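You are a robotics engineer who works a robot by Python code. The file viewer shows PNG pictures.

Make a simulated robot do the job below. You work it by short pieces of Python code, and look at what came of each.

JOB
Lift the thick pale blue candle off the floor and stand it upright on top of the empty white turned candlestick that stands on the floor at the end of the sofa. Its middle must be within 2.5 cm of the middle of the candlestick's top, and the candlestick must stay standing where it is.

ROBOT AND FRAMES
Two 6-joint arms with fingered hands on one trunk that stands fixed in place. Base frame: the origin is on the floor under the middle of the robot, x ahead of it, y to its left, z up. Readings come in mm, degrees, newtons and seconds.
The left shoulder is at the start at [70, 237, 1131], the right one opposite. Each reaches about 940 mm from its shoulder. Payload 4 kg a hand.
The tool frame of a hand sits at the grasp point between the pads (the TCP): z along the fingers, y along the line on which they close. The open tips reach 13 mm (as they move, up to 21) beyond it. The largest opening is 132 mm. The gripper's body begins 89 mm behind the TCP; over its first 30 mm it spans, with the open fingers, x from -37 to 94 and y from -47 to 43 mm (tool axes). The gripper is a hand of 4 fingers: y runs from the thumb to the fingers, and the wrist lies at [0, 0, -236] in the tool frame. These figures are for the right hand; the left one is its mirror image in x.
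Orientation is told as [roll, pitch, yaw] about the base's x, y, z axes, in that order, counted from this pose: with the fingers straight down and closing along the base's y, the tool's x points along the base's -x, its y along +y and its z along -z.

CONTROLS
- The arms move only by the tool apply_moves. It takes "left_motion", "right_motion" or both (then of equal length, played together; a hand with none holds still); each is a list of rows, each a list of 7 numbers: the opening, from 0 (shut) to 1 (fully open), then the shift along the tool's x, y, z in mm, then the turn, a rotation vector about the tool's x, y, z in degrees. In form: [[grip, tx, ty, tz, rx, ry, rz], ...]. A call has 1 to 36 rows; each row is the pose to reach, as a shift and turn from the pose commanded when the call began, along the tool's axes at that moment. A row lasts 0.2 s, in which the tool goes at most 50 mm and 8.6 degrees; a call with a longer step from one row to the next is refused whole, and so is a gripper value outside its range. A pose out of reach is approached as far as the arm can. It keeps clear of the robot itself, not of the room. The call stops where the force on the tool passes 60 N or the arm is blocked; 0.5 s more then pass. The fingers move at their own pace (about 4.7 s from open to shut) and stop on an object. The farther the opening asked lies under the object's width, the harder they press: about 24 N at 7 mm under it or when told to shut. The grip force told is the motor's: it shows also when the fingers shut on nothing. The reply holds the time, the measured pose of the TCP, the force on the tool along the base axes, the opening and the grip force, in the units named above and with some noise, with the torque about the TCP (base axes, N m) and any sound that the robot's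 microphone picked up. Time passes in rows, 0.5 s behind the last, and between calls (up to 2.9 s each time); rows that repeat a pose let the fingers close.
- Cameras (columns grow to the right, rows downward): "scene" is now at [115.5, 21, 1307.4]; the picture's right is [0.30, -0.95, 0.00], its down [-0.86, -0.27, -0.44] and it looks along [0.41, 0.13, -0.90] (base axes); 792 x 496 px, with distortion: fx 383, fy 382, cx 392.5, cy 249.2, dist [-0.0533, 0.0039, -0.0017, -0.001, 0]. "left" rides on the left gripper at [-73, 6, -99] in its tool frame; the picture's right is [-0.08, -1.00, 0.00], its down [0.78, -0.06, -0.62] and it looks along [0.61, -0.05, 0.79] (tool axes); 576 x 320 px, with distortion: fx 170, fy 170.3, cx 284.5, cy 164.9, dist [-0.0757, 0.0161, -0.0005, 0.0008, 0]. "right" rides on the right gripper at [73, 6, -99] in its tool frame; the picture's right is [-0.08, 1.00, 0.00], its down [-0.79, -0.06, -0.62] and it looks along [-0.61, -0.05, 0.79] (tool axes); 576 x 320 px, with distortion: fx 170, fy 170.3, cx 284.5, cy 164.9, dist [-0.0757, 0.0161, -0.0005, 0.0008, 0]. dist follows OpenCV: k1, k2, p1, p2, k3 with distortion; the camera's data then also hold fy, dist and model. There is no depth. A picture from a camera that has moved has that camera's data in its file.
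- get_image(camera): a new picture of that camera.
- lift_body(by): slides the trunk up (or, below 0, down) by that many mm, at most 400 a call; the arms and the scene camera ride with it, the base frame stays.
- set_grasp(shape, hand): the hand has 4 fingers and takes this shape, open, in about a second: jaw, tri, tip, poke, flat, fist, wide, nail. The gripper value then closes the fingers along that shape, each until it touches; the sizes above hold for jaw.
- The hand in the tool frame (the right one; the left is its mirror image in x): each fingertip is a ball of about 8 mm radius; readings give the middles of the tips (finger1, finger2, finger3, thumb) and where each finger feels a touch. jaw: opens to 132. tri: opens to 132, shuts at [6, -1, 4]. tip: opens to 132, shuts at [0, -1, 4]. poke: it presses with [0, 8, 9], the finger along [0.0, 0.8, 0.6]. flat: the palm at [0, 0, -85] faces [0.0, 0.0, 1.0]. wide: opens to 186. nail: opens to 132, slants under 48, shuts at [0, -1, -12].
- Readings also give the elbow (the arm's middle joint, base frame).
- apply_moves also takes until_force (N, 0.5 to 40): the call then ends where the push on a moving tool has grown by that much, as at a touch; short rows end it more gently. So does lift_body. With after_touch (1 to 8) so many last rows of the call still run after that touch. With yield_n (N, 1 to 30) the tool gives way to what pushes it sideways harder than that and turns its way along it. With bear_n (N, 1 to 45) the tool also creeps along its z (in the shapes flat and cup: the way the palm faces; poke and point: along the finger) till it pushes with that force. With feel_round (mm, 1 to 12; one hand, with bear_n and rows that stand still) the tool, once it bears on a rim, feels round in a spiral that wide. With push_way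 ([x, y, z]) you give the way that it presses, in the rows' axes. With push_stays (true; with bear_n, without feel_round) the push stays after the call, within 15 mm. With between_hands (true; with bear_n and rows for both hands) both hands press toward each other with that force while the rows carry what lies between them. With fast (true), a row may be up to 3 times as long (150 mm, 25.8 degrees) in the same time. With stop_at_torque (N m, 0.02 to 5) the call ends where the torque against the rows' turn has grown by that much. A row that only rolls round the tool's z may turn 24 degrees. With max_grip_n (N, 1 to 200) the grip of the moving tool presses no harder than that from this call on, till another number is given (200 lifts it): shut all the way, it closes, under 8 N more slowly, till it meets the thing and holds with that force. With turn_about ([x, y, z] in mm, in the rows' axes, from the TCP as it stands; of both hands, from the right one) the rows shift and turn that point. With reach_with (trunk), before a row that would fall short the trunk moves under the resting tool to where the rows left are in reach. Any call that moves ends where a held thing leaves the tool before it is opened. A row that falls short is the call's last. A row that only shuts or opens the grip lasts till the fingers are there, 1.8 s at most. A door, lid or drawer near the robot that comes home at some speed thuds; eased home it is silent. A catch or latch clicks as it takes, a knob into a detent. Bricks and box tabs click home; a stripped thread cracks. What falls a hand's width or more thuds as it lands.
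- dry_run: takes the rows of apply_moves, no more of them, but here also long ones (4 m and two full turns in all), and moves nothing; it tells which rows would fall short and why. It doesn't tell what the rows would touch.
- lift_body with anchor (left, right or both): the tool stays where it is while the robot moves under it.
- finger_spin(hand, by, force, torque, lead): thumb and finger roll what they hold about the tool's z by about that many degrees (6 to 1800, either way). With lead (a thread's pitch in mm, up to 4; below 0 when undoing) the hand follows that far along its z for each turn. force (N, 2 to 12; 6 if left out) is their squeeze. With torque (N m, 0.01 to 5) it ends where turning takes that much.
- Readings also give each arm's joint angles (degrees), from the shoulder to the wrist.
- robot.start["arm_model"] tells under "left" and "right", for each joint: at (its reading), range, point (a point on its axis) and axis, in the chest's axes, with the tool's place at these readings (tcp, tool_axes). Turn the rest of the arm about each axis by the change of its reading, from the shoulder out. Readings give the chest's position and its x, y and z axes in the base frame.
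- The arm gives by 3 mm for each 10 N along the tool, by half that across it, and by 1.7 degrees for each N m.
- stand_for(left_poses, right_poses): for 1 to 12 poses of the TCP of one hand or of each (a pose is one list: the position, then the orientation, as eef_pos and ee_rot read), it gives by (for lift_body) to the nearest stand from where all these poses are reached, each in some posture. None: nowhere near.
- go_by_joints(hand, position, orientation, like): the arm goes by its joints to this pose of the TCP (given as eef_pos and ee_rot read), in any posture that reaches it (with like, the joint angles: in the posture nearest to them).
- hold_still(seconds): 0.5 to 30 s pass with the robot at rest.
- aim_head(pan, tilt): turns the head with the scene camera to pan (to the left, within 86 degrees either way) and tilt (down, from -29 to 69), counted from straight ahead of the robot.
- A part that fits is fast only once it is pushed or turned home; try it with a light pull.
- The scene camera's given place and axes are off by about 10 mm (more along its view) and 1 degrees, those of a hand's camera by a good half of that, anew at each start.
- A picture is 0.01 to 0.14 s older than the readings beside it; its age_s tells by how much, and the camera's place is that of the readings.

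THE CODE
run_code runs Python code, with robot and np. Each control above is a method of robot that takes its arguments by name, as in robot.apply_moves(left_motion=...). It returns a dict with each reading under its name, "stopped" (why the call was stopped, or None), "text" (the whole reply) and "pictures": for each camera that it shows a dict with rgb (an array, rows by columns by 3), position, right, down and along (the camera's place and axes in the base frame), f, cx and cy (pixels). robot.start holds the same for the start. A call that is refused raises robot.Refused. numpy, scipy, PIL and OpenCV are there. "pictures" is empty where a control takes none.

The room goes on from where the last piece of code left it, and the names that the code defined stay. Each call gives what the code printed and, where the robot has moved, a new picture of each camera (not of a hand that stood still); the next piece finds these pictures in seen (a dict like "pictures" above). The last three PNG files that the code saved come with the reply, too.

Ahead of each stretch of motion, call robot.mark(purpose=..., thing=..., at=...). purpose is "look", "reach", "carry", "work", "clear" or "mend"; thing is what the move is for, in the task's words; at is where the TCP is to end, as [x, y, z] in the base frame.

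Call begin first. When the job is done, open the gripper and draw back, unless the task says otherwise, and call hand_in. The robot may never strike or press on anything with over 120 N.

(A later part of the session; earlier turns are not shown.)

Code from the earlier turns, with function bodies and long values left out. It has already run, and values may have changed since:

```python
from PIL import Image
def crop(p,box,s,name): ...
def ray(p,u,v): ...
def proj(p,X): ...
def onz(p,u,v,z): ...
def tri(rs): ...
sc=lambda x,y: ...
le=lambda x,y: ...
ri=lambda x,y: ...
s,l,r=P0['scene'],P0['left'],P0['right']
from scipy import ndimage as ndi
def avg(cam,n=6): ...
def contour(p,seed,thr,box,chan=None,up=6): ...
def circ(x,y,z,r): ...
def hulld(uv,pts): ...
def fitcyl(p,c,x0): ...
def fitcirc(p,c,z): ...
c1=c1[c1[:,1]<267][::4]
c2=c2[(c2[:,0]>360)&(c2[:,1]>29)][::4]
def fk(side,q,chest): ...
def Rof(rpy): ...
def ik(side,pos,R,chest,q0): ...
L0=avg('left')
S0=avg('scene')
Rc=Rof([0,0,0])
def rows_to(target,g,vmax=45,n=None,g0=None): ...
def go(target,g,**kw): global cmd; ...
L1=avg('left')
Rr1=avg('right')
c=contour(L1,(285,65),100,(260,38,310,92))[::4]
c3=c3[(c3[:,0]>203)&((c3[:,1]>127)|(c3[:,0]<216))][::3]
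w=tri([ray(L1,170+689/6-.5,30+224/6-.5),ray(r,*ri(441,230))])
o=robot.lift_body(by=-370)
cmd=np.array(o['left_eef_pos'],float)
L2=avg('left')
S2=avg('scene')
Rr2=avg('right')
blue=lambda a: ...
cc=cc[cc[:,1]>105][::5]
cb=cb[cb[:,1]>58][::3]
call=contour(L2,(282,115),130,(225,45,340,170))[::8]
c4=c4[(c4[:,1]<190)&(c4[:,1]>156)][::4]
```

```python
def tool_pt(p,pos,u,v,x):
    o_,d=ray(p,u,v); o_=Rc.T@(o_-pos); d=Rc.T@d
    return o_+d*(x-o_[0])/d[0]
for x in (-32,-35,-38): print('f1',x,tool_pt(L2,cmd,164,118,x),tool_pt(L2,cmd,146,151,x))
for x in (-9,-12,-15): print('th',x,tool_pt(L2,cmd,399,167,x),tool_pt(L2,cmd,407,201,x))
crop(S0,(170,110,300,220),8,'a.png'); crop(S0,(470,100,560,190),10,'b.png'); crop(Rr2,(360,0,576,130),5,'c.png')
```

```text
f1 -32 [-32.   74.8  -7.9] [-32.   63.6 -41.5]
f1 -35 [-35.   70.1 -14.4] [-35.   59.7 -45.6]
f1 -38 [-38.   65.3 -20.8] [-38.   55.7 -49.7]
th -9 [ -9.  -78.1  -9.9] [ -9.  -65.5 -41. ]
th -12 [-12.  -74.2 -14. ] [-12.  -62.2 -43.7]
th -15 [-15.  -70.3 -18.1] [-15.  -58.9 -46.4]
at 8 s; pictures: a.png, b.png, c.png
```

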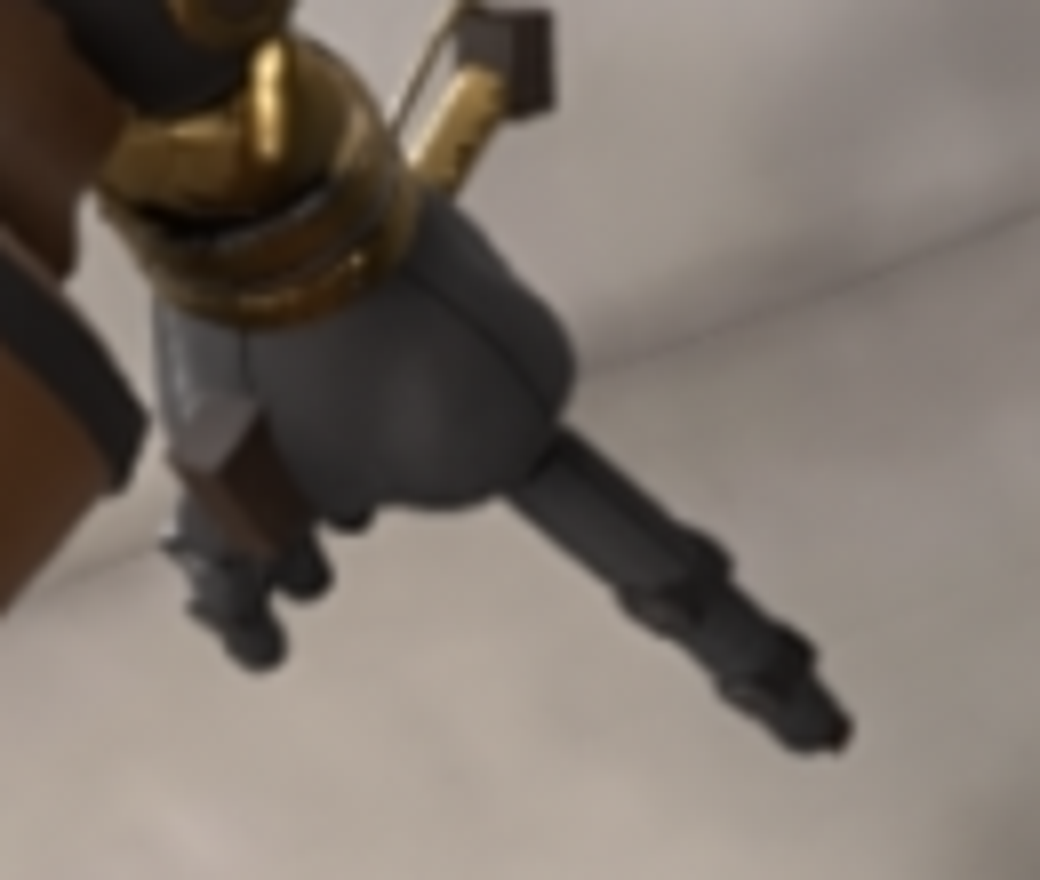

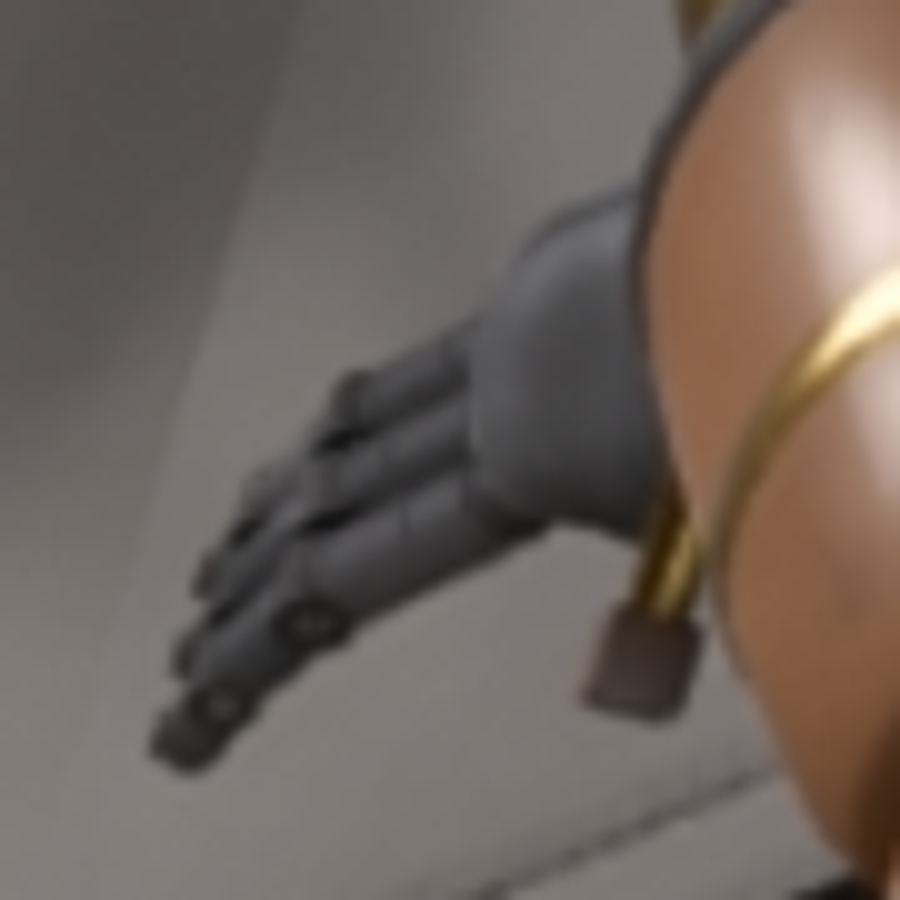

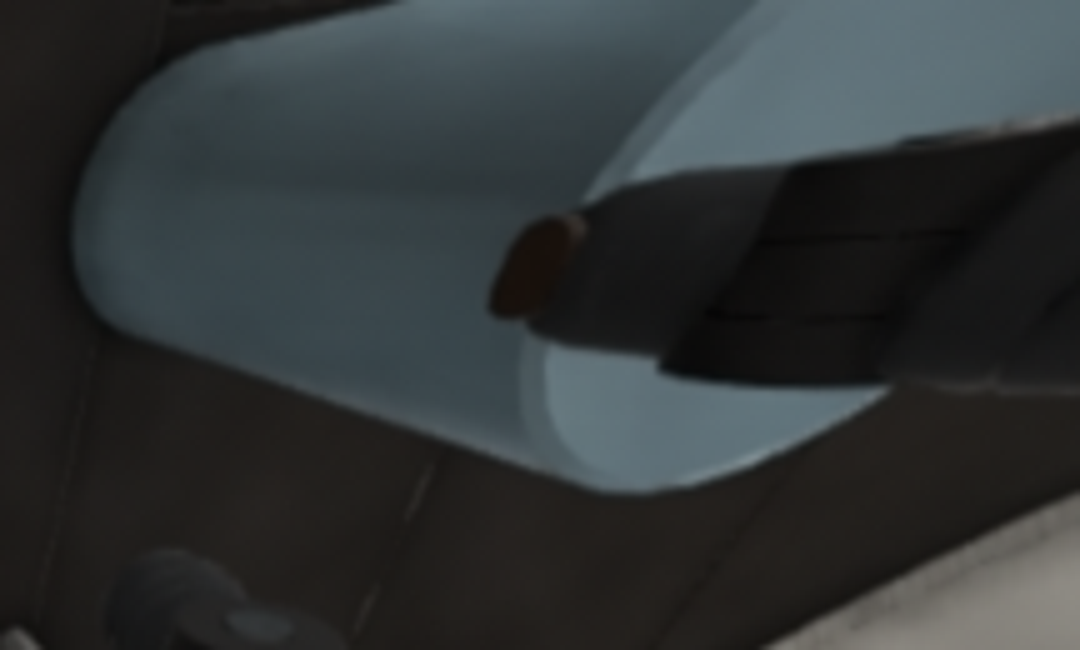

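```python
robot.mark(purpose='reach',thing='thick pale blue candle',at=[629.5,142,171])
o=go([629.5,142,171],1,n=6)
if not o['stopped'] and np.linalg.norm(o['left_force'])<4:
    L3=avg('left',3); p3=np.array(o['left_eef_pos'])
    c5=contour(L3,(280,190),12,(150,60,400,290),chan=blue)
    c5=c5[c5[:,1]>200][::8]
    for z in (188,191,194,197): print(z,fitcirc(L3,c5,z),fitcirc(L2,cc,z))
    crop(L3,(100,20,470,300),3,'a.png')
```

```text
time_s: 9.7
left_eef_pos: [631.4, 142.7, 172.2]
left_ee_rot: [0.0, 0.0, 0.0]
left_force: [-0.3, 0.6, 0.4]
left_wrist_torque: [0.02, 0.0, 0.01]
left_opening: 131.8
left_grip_force: 0.1
left_shape: jaw
left_fingertips: [[-23.0, 73.5, 4.9], [0.4, 74.1, 4.9], [23.3, 73.8, 4.6], [-0.5, -76.5, 4.0]]
left_joint angles: [35.1, -8.7, 0.0, 46.1, -7.2, -81.6, 96.1]
left_elbow: [297.8, 181.5, 491.5]
right_eef_pos: [686.1, -73.6, 271.6]
right_ee_rot: [0.0, 0.1, 0.0]
right_force: [0.0, 0.4, 0.5]
right_wrist_torque: [-0.01, -0.02, -0.01]
right_opening: 131.6
right_grip_force: 0.1
right_shape: jaw
right_fingertips: [[23.1, 74.3, 4.9], [0.2, 74.6, 5.0], [-23.0, 74.9, 4.4], [0.3, -75.3, 4.0]]
right_joint angles: [50.0, -14.5, 0.0, 35.0, -9.3, -86.0, -78.1]
right_elbow: [356.8, -147.9, 563.4]
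left joints allow a turn about the tool's z of: [260.0, -70.0]
trunk travel left (down, up): [-244.0, 696.0]
chest position: [0.2, 0.2, 760.8]
chest axes: [[1.0, 0.0002, -0.0004], [-0.0002, 1.0, 0.0], [0.0004, 0.0, 1.0]]
head pan, tilt: [17.7, 64.2]
188 [626.4 139.6  49. ] [629.7 141.8  46.9]
191 [629.3 139.9  47.2] [631.  141.9  46.1]
194 [632.2 140.3  45.4] [632.4 141.9  45.2]
197 [635.  140.7  43.6] [633.7 142.   44.3]
at 10 s; pictures: scene, left, a.png
```

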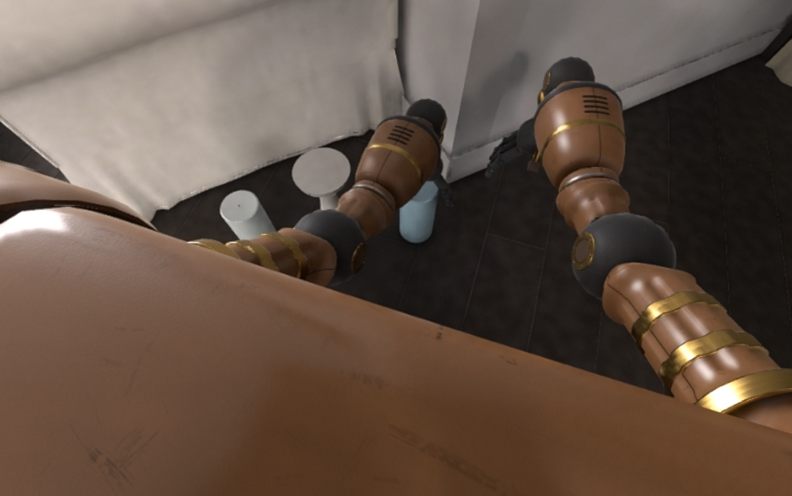

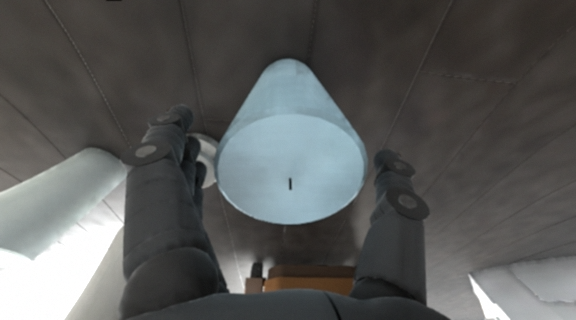

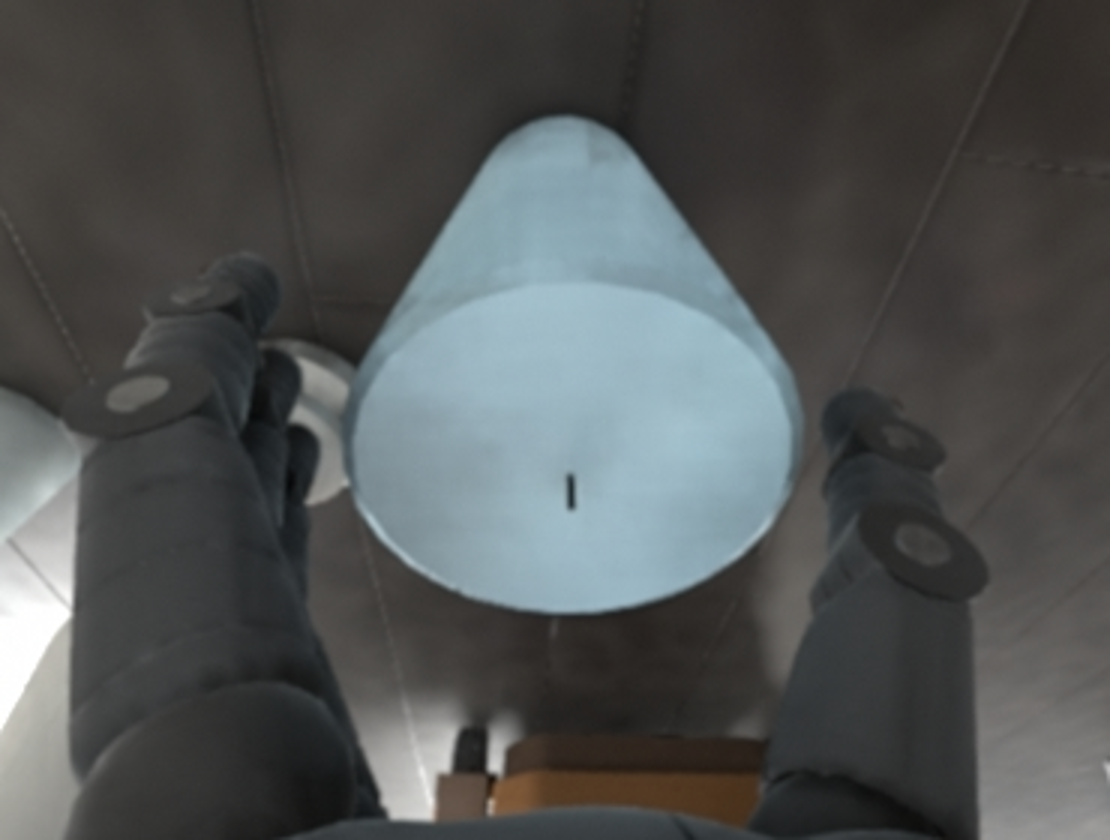

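```python
robot.mark(purpose='reach',thing='thick pale blue candle',at=[631,142,172])
o=robot.apply_moves(left_motion=[[0,0,0,0,0,0,0]]*2); print(o['text'])
```

```text
time_s: 13.2
left_eef_pos: [631.2, 142.2, 171.8]
left_ee_rot: [0.1, 0.1, 0.0]
left_force: [0.2, -0.6, 0.1]
left_mean force: [0.11, -0.18, 0.05]
left_wrist_torque: [0.05, -0.01, 0.0]
left_opening: 76.2
left_grip_force: 23.9
left_shape: jaw
left_fingertips: [[-23.3, 44.3, 5.3], [0.3, 50.1, 5.0], [22.4, 43.8, 4.8], [0.2, -50.5, 3.5]]
left_touch: [[-21.7, 39.9, 4.6], [-0.4, 43.5, 5.6], [20.7, 38.7, 4.1], [0.3, -43.2, 4.5]]
left_joint angles: [35.1, -8.8, 0.0, 46.0, -7.4, -81.5, 96.2]
left_elbow: [297.8, 181.5, 491.5]
right_eef_pos: [686.2, -73.5, 271.5]
right_ee_rot: [0.0, 0.1, 0.0]
right_force: [-0.3, 0.0, 0.1]
right_mean force: [0.12, 0.09, -0.02]
right_wrist_torque: [0.0, -0.06, -0.01]
right_opening: 131.6
right_grip_force: 0.0
right_shape: jaw
right_fingertips: [[23.1, 74.3, 4.9], [0.2, 74.6, 5.0], [-23.0, 74.9, 4.4], [0.3, -75.3, 4.0]]
right_joint angles: [50.0, -14.5, 0.0, 35.0, -9.3, -86.0, -78.1]
right_elbow: [356.8, -147.9, 563.4]
left joints allow a turn about the tool's z of: [260.0, -70.0]
trunk travel left (down, up): [-244.0, 696.0]
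chest position: [0.3, 0.2, 760.8]
chest axes: [[1.0, 0.0002, -0.0005], [-0.0002, 1.0, 0.0], [0.0005, 0.0, 1.0]]
head pan, tilt: [17.7, 64.2]
at 13 s; pictures: scene, left
```

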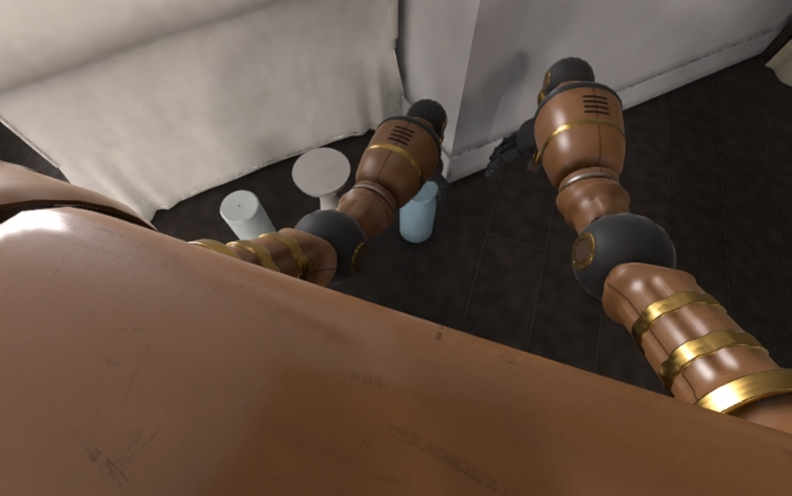

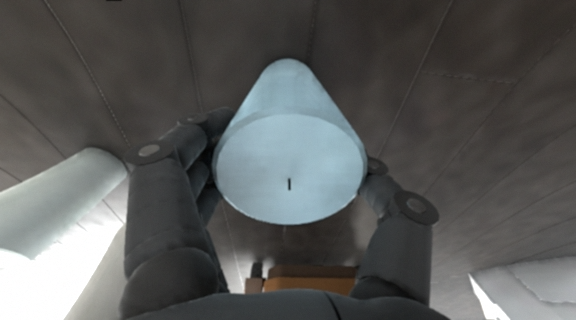

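```python
G0=avg('left',4); pG=np.array(o['left_eef_pos'])
cmd=pG.copy()
robot.mark(purpose='carry',thing='thick pale blue candle',at=[631,142,212])
o=go([cmd[0],cmd[1],212],0,n=5)
G1=avg('left',4)
Image.fromarray(np.hstack([G0['rgb'][40:250,180:420],G1['rgb'][40:250,180:420]]).astype(np.uint8)).resize((1440,630),Image.BICUBIC).save('a.png')
```

```text
time_s: 14.6
left_eef_pos: [630.8, 141.1, 211.6]
left_ee_rot: [0.0, 0.1, 0.0]
left_force: [0.0, 0.1, -10.9]
left_wrist_torque: [0.0, 0.01, 0.0]
left_opening: 76.1
left_grip_force: 24.5
left_shape: jaw
left_fingertips: [[-23.5, 43.7, 4.9], [0.3, 50.1, 5.0], [22.4, 43.8, 4.8], [0.2, -50.5, 3.5]]
left_touch: [[-21.9, 38.6, 3.9], [0.4, 43.7, 4.8], [20.7, 39.5, 5.5], [0.5, -43.1, 4.1]]
left_joint angles: [33.5, -9.4, 0.0, 55.5, -7.9, -89.4, 95.3]
left_elbow: [291.2, 177.3, 484.5]
right_eef_pos: [686.6, -73.0, 270.4]
right_ee_rot: [0.0, 0.2, 0.0]
right_force: [0.9, -0.1, 0.3]
right_wrist_torque: [0.03, -0.01, -0.01]
right_opening: 131.6
right_grip_force: 0.0
right_shape: jaw
right_fingertips: [[23.1, 74.3, 4.9], [0.2, 74.6, 5.0], [-23.0, 74.9, 4.4], [0.3, -75.3, 4.0]]
right_joint angles: [50.0, -14.5, 0.0, 35.0, -9.3, -86.0, -78.1]
right_elbow: [356.8, -147.9, 563.4]
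left joints allow a turn about the tool's z of: [260.0, -70.0]
trunk travel left (down, up): [-244.0, 696.0]
chest position: [1.6, 1.4, 761.5]
chest axes: [[1.0, 0.0002, -0.0015], [-0.0002, 1.0, -0.0003], [0.0015, 0.0003, 1.0]]
head pan, tilt: [17.7, 64.1]
at 15 s; pictures: scene, left, a.png
```

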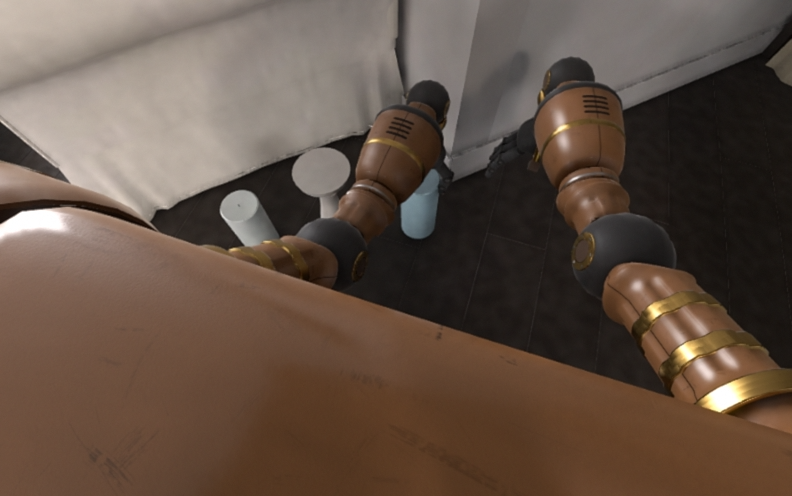

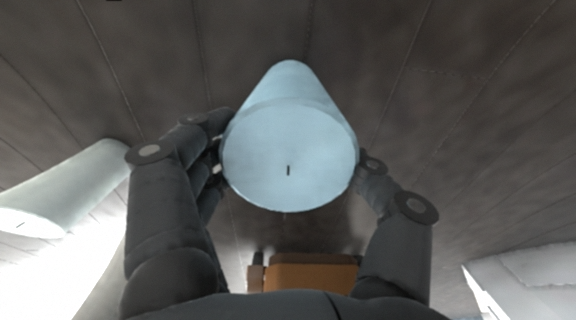

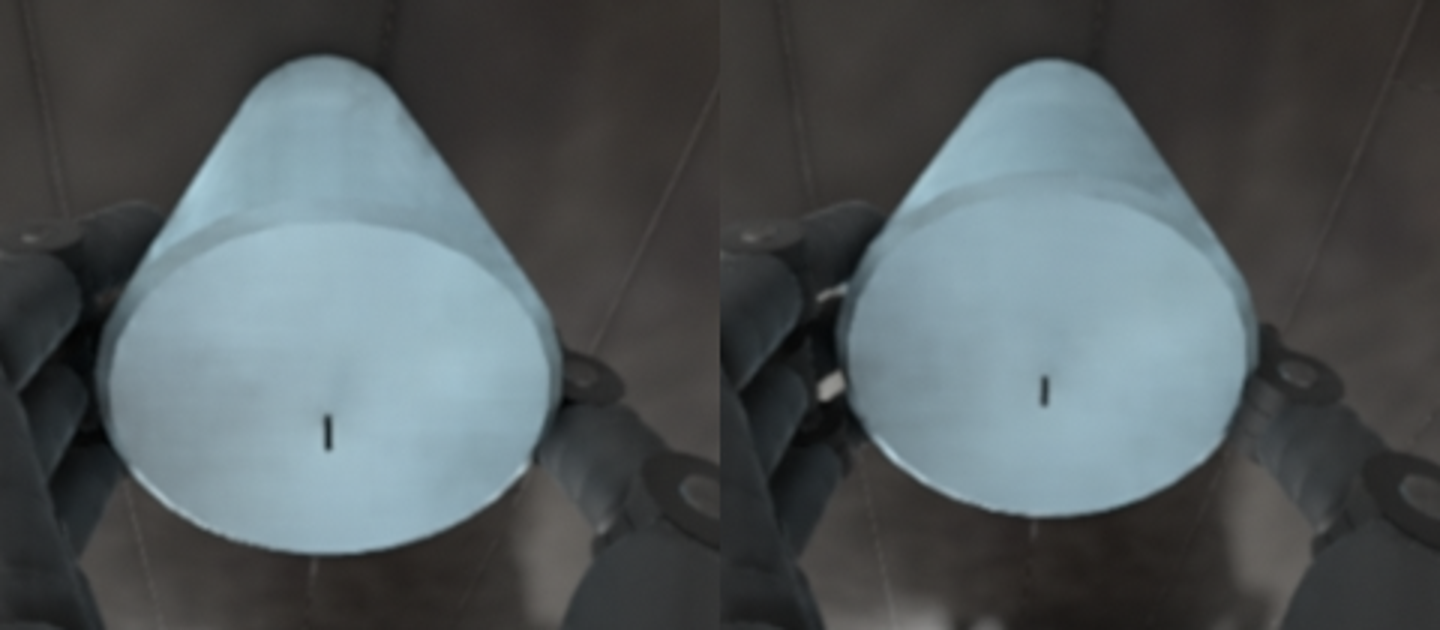

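```python
def wick(p):
    a=np.asarray(p['rgb'],float).mean(2); b=ndi.median_filter(a,9)-a
    sub=b[140:235,275:305].copy(); sub[sub<25]=0
    lab,n=ndi.label(sub>0); k=1+np.argmax(ndi.sum(sub,lab,range(1,n+1)))
    v,u=ndi.center_of_mass(sub*(lab==k)); u+=275; v+=140
    o_,d=ray(p,u,v); d=Rc.T@d; o_=np.array([-73,6,-99.])
    return round(u,2),round(v,2),round((o_+d*(0-o_[0])/d[0])[2],2)
g=robot.get_image(camera='left'); N=g['pictures']['left']
print(g.get('time_s'),wick(G0),wick(G1),wick(seen['left']),wick(N))
if wick(N)[2]-wick(G1)[2]>1.0:
    robot.mark(purpose='mend',thing='thick pale blue candle',at=[631,142,186])
    o=go([cmd[0],cmd[1],184],0,n=6,until_force=6)
```

```text
None (np.float64(288.94), np.float64(184.01), np.float64(-24.42)) (np.float64(287.78), np.float64(170.17), np.float64(-11.35)) (np.float64(287.8), np.float64(170.11), np.float64(-11.28)) (np.float64(287.8), np.float64(170.11), np.float64(-11.29))
at 15 s; pictures: none, as the robot has not moved
```

```python
o=robot.hold_still(seconds=1.0); print({k:o[k] for k in o if k.startswith('left') or k in('time_s','stopped')})
N2=avg('left',3); print(wick(N2))
```

```text
{'stopped': None, 'time_s': 15.6, 'left_eef_pos': [630.9, 141.4, 211.2], 'left_ee_rot': [0.0, 0.1, 0.0], 'left_force': [0.1, 0.9, -11.9], 'left_mean force': [0.17, 0.13, -11.32], 'left_wrist_torque': [0.04, -0.05, -0.01], 'left_opening': 76.1, 'left_grip_force': 23.7, 'left_shape': 'jaw', 'left_fingertips': [[-23.5, 43.7, 4.9], [0.3, 50.1, 5.0], [22.4, 43.8, 4.8], [0.2, -50.5, 3.5]], 'left_touch': [[-21.3, 39.2, 4.7], [-0.2, 44.2, 4.8], [20.5, 38.8, 4.9], [-0.1, -43.2, 4.4]], 'left_joint angles': [33.5, -9.4, 0.0, 55.4, -7.8, -89.4, 95.3], 'left_elbow': [291.2, 177.3, 484.5]}
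(np.float64(287.81), np.float64(170.12), np.float64(-11.4))
at 16 s; pictures: scene
```

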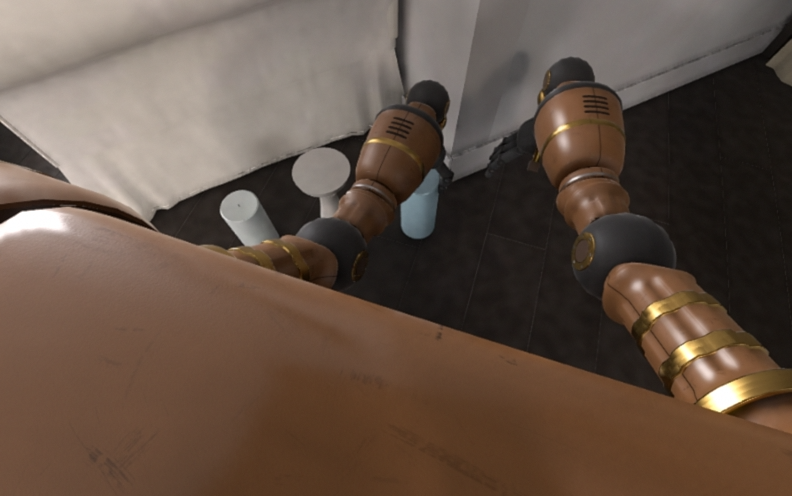

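```python
def brief(o): print({k:o[k] for k in o if (k.startswith('left') and 'joint' not in k) or k in('time_s','stopped','sound','chest position')})
cmd=np.array(o['left_eef_pos'],float)
ch=np.array(o['chest position']); q,e=ik('left',np.array([631,142,153]),Rc,ch,o['left_joint angles']); pts=fk('left',q,ch)[2]
print('forearm axis to plate',np.linalg.norm(np.linspace(pts[3],pts[5],30)[:,None]-circ(498,298,358,57)[None],axis=2).min(),np.linalg.norm(np.linspace(pts[4],pts[5],30)[:,None]-circ(498,298,358,57)[None],axis=2).min())
robot.mark(purpose='mend',thing='thick pale blue candle',at=[631,141.5,153])
dz=cmd[2]-153
o=robot.apply_moves(left_motion=[[0,0,0,dz*i/15,0,0,0] for i in range(1,16)],until_force=26)
print(o['text'][:700]); print(wick(avg('left',2)))
```

```text
forearm axis to plate 109.70483638802523 103.66493011675016
time_s: 18.4
left_eef_pos: [631.1, 141.2, 184.6]
left_ee_rot: [0.3, 0.0, 0.1]
left_force: [-1.2, -0.4, -4.6]
left_wrist_torque: [0.17, 0.02, 0.05]
left_opening: 76.0
left_grip_force: 24.0
left_shape: jaw
left_fingertips: [[-23.5, 43.7, 4.9], [0.3, 50.1, 5.0], [22.4, 43.8, 4.8], [-0.2, -49.8, 3.0]]
left_touch: [[-20.7, 39.1, 5.4], [-0.8, 44.1, 5.5], [20.6, 38.4, 4.6], [-0.3, -42.8, 3.6]]
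left_joint angles: [34.7, -9.1, 0.0, 48.9, -7.8, -84.1, 96.1]
left_elbow: [296.0, 177.4, 489.8]
right_eef_pos: [686.7, -73.2, 270.8]
right_ee_rot: [0.0, 0.2, 0.0]
right_force: [-0.1, 0.1, 0.4]
right_wrist_torque: [0.03, 0.0, 0.02]
right_opening: 131.6
right_grip_force: 0.1
right_shape: jaw
right_fingertips: [
(np.float64(287.89), np.float64(170.5), np.float64(-11.66))
at 18 s; pictures: scene, left
```

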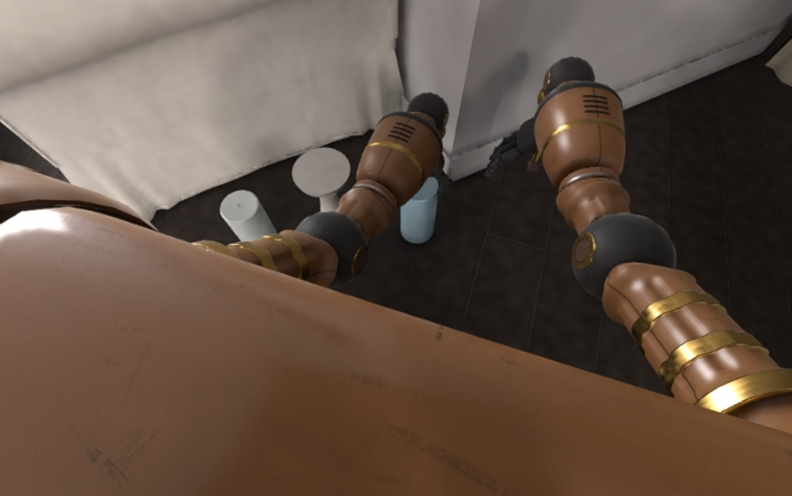

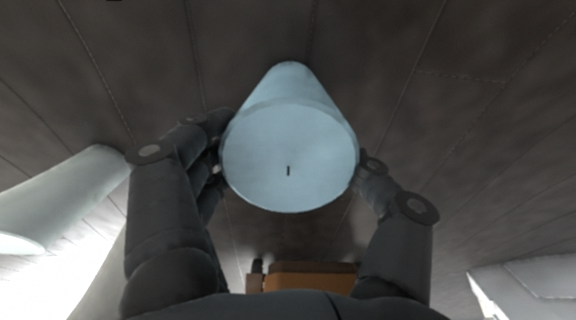

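```python
print(o['stopped']); print(o['text'][700:])
T1=avg('left',4); RT=avg('right',4)
Image.fromarray(np.vstack([Rr2['rgb'][0:130,350:576],RT['rgb'][0:130,350:576]]).astype(np.uint8)).resize((904,1040),Image.BICUBIC).save('a.png')
Image.fromarray(np.hstack([G0['rgb'][40:250,180:420],T1['rgb'][40:250,180:420]]).astype(np.uint8)).resize((1440,630),Image.BICUBIC).save('b.png')
```

```text
stopped in row 12 (left hand): the force on the tool changed by as much as was asked; the commanded pose now lies on the row's line, as far along as the tool got
[23.1, 74.3, 4.9], [0.2, 74.6, 5.0], [-23.0, 74.9, 4.4], [0.3, -75.3, 4.0]]
right_joint angles: [50.1, -14.5, 0.0, 35.0, -9.3, -86.0, -78.1]
right_elbow: [354.7, -145.2, 563.0]
left joints allow a turn about the tool's z of: [260.0, -70.0]
trunk travel left (down, up): [-244.0, 696.0]
chest position: [1.2, 1.3, 761.3]
chest axes: [[1.0, 0.0002, -0.0008], [-0.0002, 1.0, -0.0001], [0.0008, 0.0001, 1.0]]
head pan, tilt: [17.7, 64.1]
stopped in row 12 (left hand): the force on the tool changed by as much as was asked; the commanded pose now lies on the row's line, as far along as the tool got
at 18 s; pictures: a.png, b.png
```

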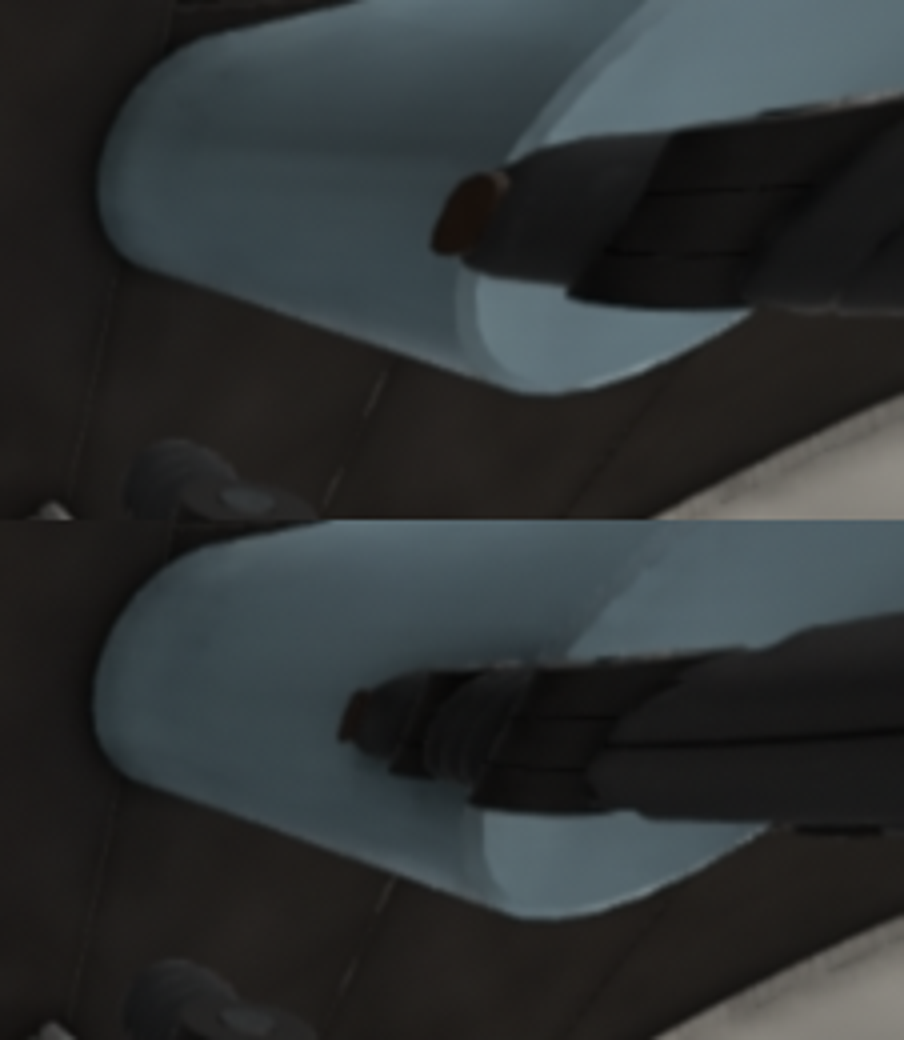

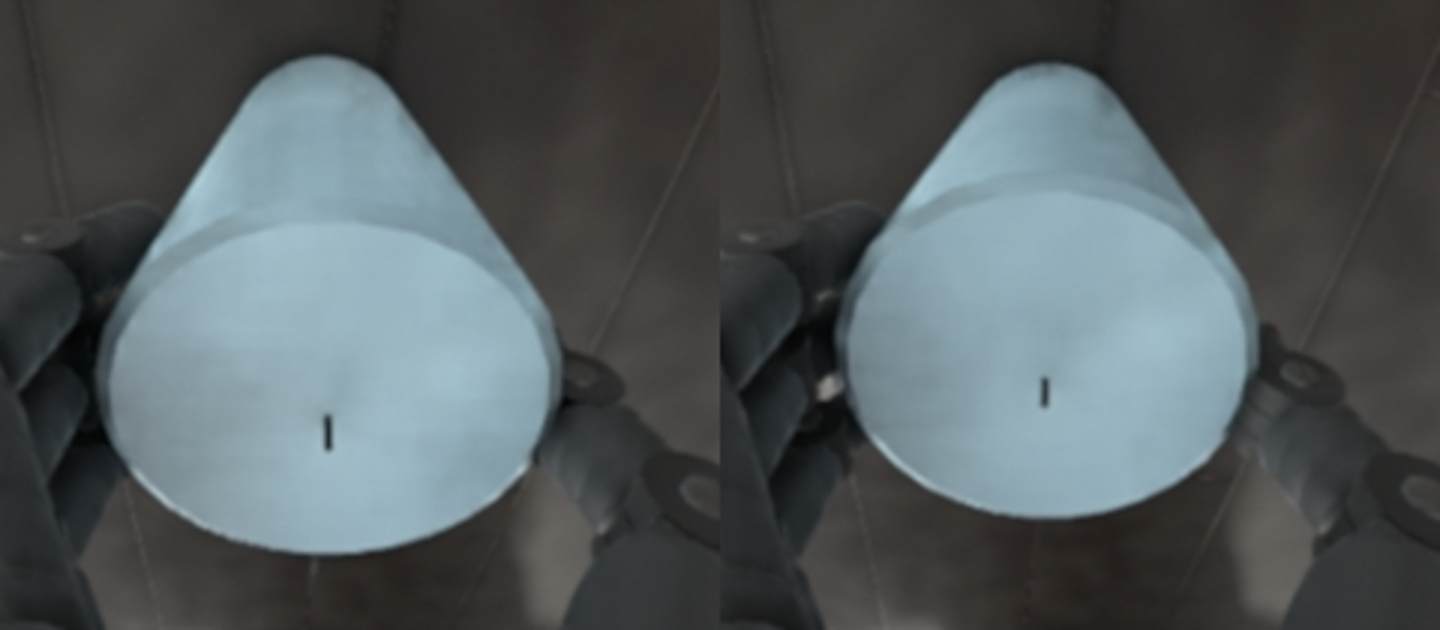

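```python
cmd=np.array(o['left_eef_pos'],float)
tgt=np.array([630.5,139.5,154])
robot.mark(purpose='mend',thing='thick pale blue candle',at=tgt.tolist())
rows=[[0.85,0,0,0,0,0,0]]+rows_to(tgt,0.85,n=5)
o=robot.apply_moves(left_motion=rows,until_force=12); brief(o)
cmd=tgt.copy()
if not o['stopped'] and np.linalg.norm(o['left_force'])<3:
    o=robot.apply_moves(left_motion=[[0,0,0,0,0,0,0]]*2); brief(o)
    G2=avg('left',3); print(wick(G2)); crop(G2,(100,20,470,300),3,'a.png')
```

```text
{'stopped': None, 'time_s': 22.2, 'left_eef_pos': [629.8, 140.6, 151.9], 'left_ee_rot': [0.3, 0.0, 0.1], 'left_force': [0.2, -0.2, 0.0], 'left_wrist_torque': [0.0, -0.01, 0.01], 'left_opening': 113.2, 'left_grip_force': 0.0, 'left_shape': 'jaw', 'left_fingertips': [[-23.3, 64.1, 5.3], [-0.5, 64.2, 5.3], [22.9, 63.4, 5.5], [0.2, -65.7, 3.4]], 'left_elbow': [310.6, 181.7, 499.2], 'chest position': [0.4, 0.2, 761.1]}
{'stopped': None, 'time_s': 24.9, 'left_eef_pos': [629.3, 140.8, 152.2], 'left_ee_rot': [0.1, 0.1, 0.1], 'left_force': [0.7, -2.0, -0.2], 'left_mean force': [0.2, -0.28, 0.07], 'left_wrist_torque': [0.12, -0.01, 0.0], 'left_opening': 75.5, 'left_grip_force': 22.9, 'left_shape': 'jaw', 'left_fingertips': [[-23.6, 41.9, 4.9], [0.8, 48.8, 5.7], [23.0, 44.9, 4.3], [0.0, -50.5, 3.1]], 'left_touch': [[-21.1, 37.0, 5.4], [0.4, 43.7, 5.0], [21.2, 38.7, 4.9], [0.4, -44.0, 2.6]], 'left_elbow': [304.4, 185.8, 498.7], 'chest position': [0.5, 0.2, 761.1]}
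(np.float64(290.26), np.float64(215.7), np.float64(-47.2))
at 25 s; pictures: scene, left, a.png
```

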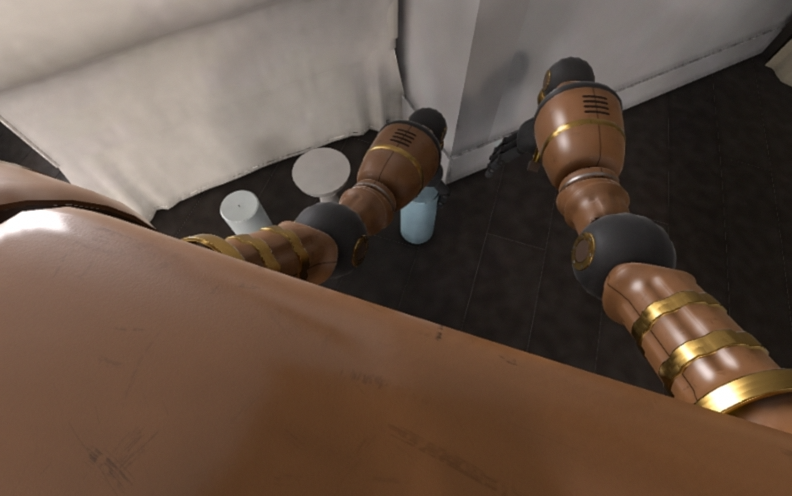

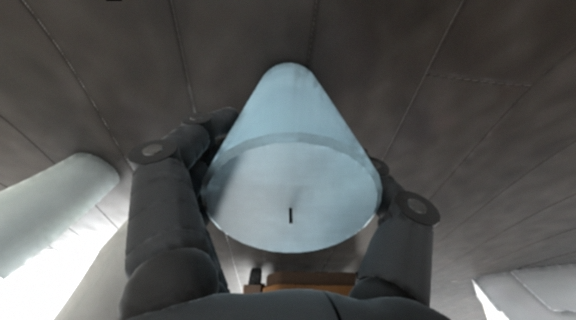

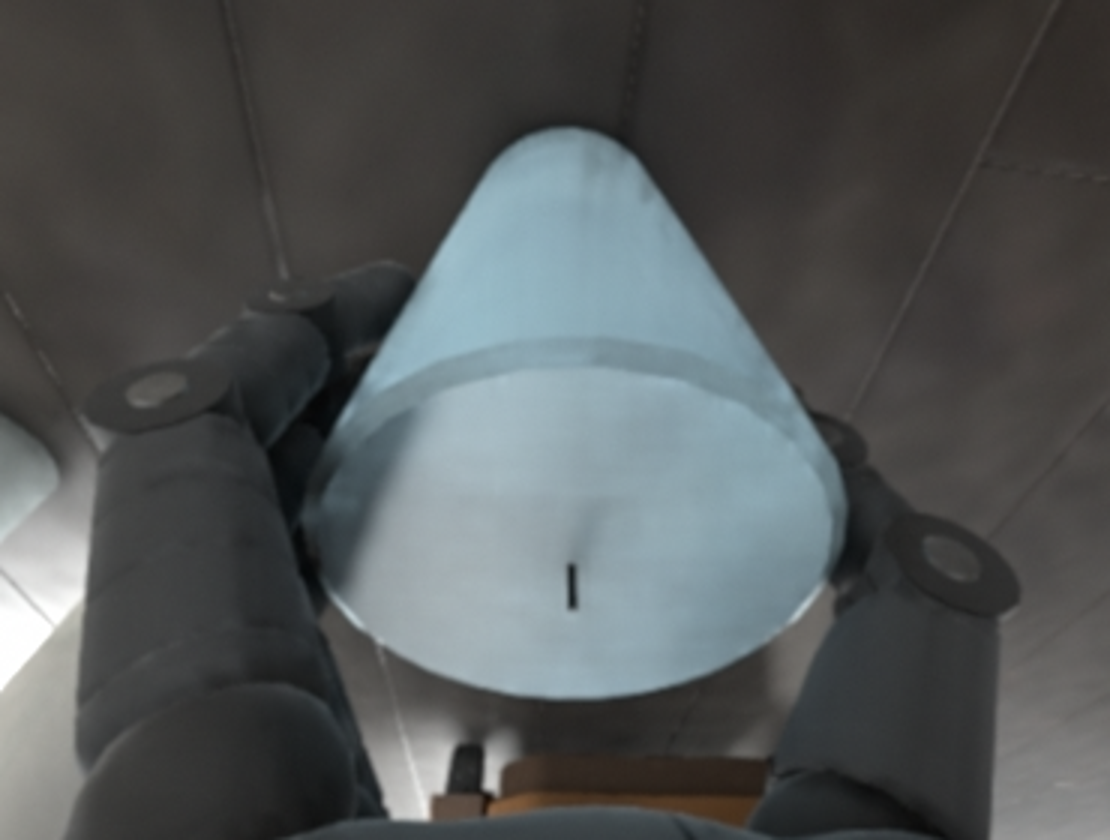

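```python
pG=np.array(o['left_eef_pos'],float)
robot.mark(purpose='carry',thing='thick pale blue candle',at=[629.5,141,212])
zs=[1,2.5,4.5,7,10,15,22,31,41,50,57,60]
o=robot.apply_moves(left_motion=[[0,0,0,-z,0,0,0] for z in zs]); brief(o)
G3=avg('left',3); print(wick(G2),wick(G3))
Image.fromarray(np.hstack([G2['rgb'][40:270,170:410],G3['rgb'][40:270,170:410]]).astype(np.uint8)).resize((1440,690),Image.BICUBIC).save('b.png')
```

```text
{'stopped': None, 'time_s': 27.5, 'left_eef_pos': [629.4, 141.3, 212.0], 'left_ee_rot': [-0.1, 0.0, 0.1], 'left_force': [-0.2, 0.1, -11.4], 'left_wrist_torque': [0.06, -0.01, -0.02], 'left_opening': 75.9, 'left_grip_force': 24.4, 'left_shape': 'jaw', 'left_fingertips': [[-23.6, 41.9, 4.9], [0.8, 48.8, 5.7], [23.0, 44.9, 4.3], [0.0, -50.5, 3.1]], 'left_touch': [[-20.3, 38.3, 5.2], [0.1, 44.4, 5.1], [20.5, 38.6, 4.9], [0.4, -43.9, 4.5]], 'left_elbow': [290.0, 178.1, 482.8], 'chest position': [0.0, 0.4, 762.0]}
(np.float64(290.26), np.float64(215.7), np.float64(-47.2)) (np.float64(289.5), np.float64(215.33), np.float64(-47.14))
at 28 s; pictures: scene, left, b.png
```

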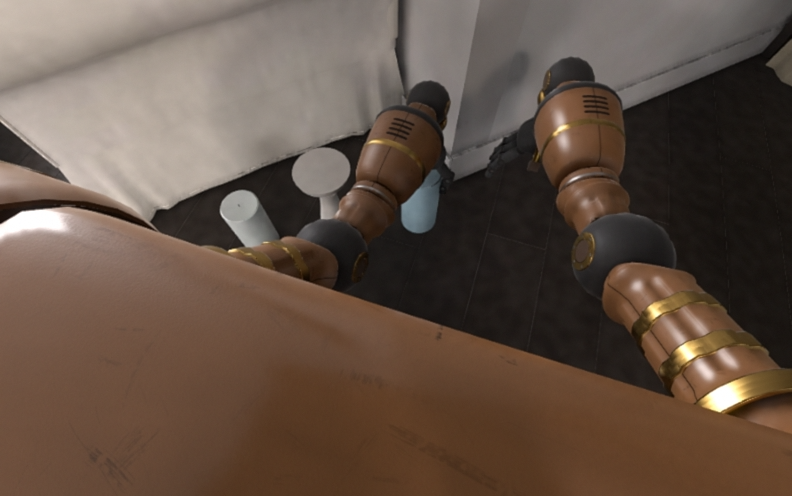

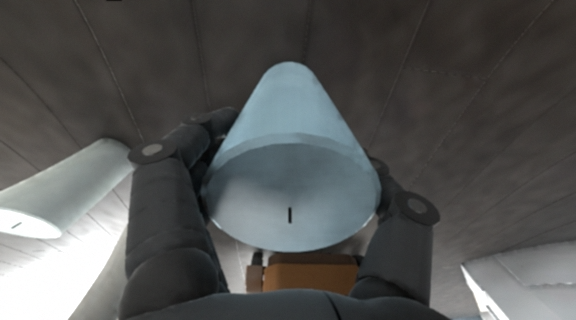

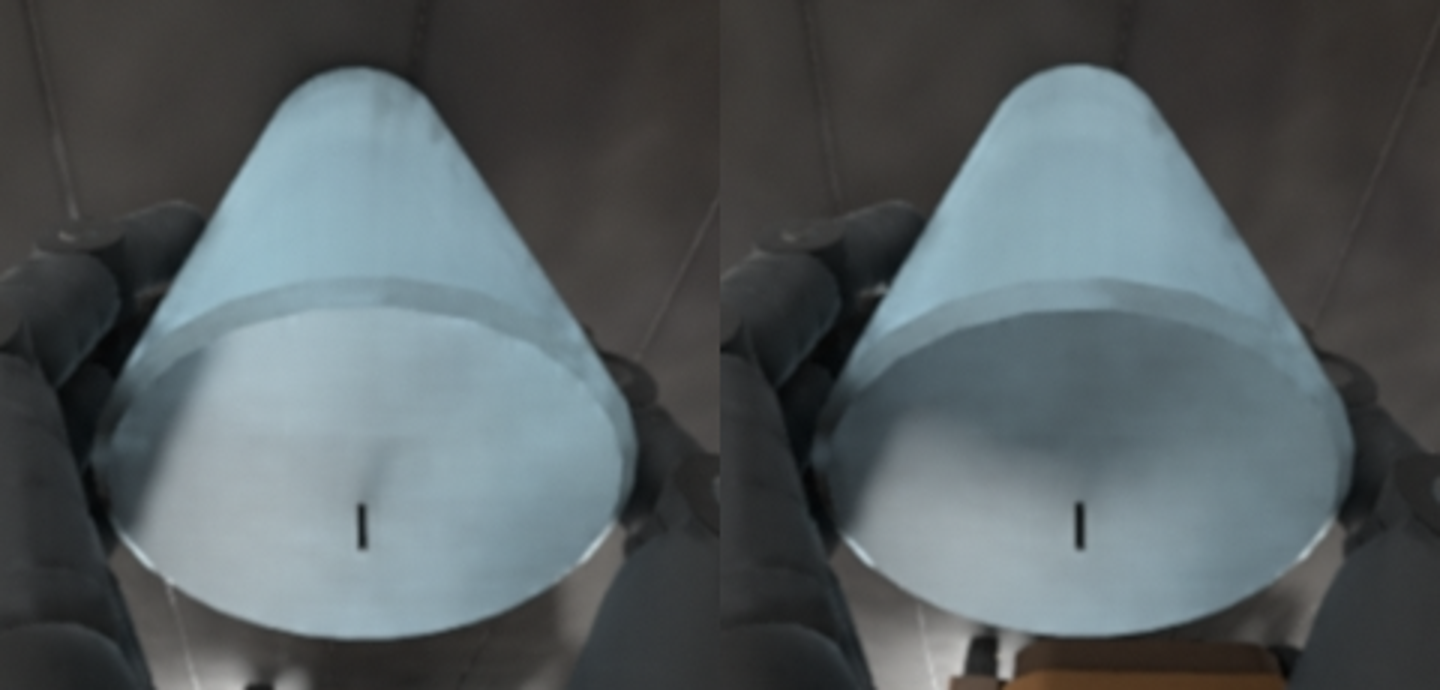

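```python
robot.mark(purpose='carry',thing='thick pale blue candle',at=[629.5,141,547])
o=robot.lift_body(by=335,until_force=15); brief(o)
G4=avg('left',4); print(wick(G3),wick(G4))
```

```text
{'stopped': None, 'time_s': 49.0, 'left_eef_pos': [629.7, 140.5, 547.0], 'left_ee_rot': [-0.1, 0.1, 0.1], 'left_force': [-0.3, 0.0, -10.6], 'left_wrist_torque': [0.04, -0.01, -0.01], 'left_opening': 75.8, 'left_grip_force': 24.0, 'left_shape': 'jaw', 'left_fingertips': [[-23.6, 41.9, 4.9], [0.8, 48.8, 5.7], [23.0, 44.9, 4.3], [0.0, -50.5, 3.1]], 'left_touch': [[-20.7, 38.4, 4.5], [-0.7, 44.0, 6.0], [21.2, 39.3, 5.0], [-0.1, -43.5, 4.8]], 'left_elbow': [291.0, 177.5, 818.0], 'chest position': [0.2, -1.0, 1093.5]}
(np.float64(289.5), np.float64(215.33), np.float64(-47.14)) (np.float64(289.92), np.float64(214.54), np.float64(-46.67))
at 49 s; pictures: scene, right, left
```

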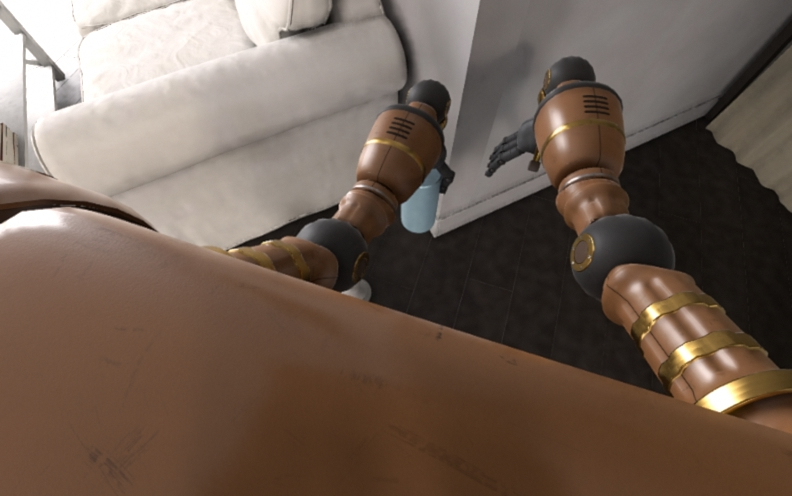

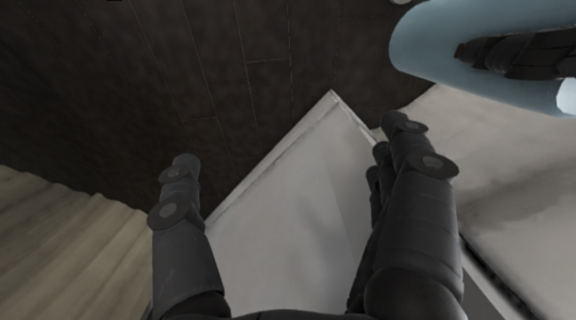

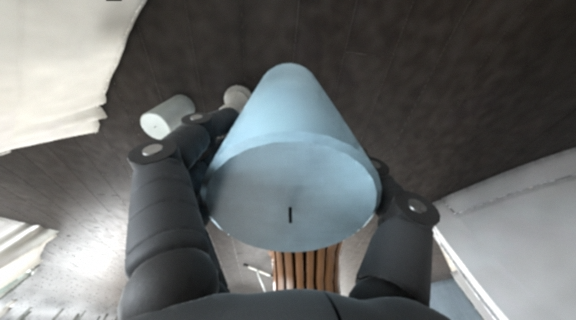

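```python
cmd=np.array(o['left_eef_pos'],float)
tgt=[500,301,538]
d=robot.dry_run(left_motion=rows_to(tgt,0,n=14))['text']; print(d)
assert d.startswith('every row')
robot.mark(purpose='carry',thing='thick pale blue candle',at=tgt)
o=robot.apply_moves(left_motion=rows_to(tgt,0,n=14)); brief(o)
H=avg('left',5); SH=avg('scene',5); RH=avg('right',5); print(wick(H))
crop(H,(200,20,380,170),6,'a.png'); crop(SH,(270,170,430,320),6,'b.png')
```

```text
every row is in reach
left fingertips at the last pose, as now bent (base frame): [[523.0, 343.0, 533.0], [500.0, 350.0, 533.0], [477.0, 345.0, 533.0], [500.0, 250.0, 535.0]]
{'stopped': None, 'time_s': 52.0, 'left_eef_pos': [501.1, 301.1, 536.4], 'left_ee_rot': [-0.2, 0.0, 0.1], 'left_force': [-0.1, -0.2, -11.8], 'left_wrist_torque': [0.06, 0.01, 0.06], 'left_opening': 75.8, 'left_grip_force': 23.5, 'left_shape': 'jaw', 'left_fingertips': [[-23.6, 41.9, 4.9], [0.8, 48.8, 5.7], [23.0, 44.9, 4.3], [0.0, -50.5, 3.1]], 'left_touch': [[-21.3, 38.0, 5.0], [-0.2, 43.9, 6.3], [21.0, 38.8, 5.2], [0.5, -44.4, 4.0]], 'left_elbow': [160.6, 295.0, 751.3], 'chest position': [-0.0, -0.5, 1093.5]}
(np.float64(289.89), np.float64(214.56), np.float64(-46.63))
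at 52 s; pictures: scene, left, a.png, b.png
```

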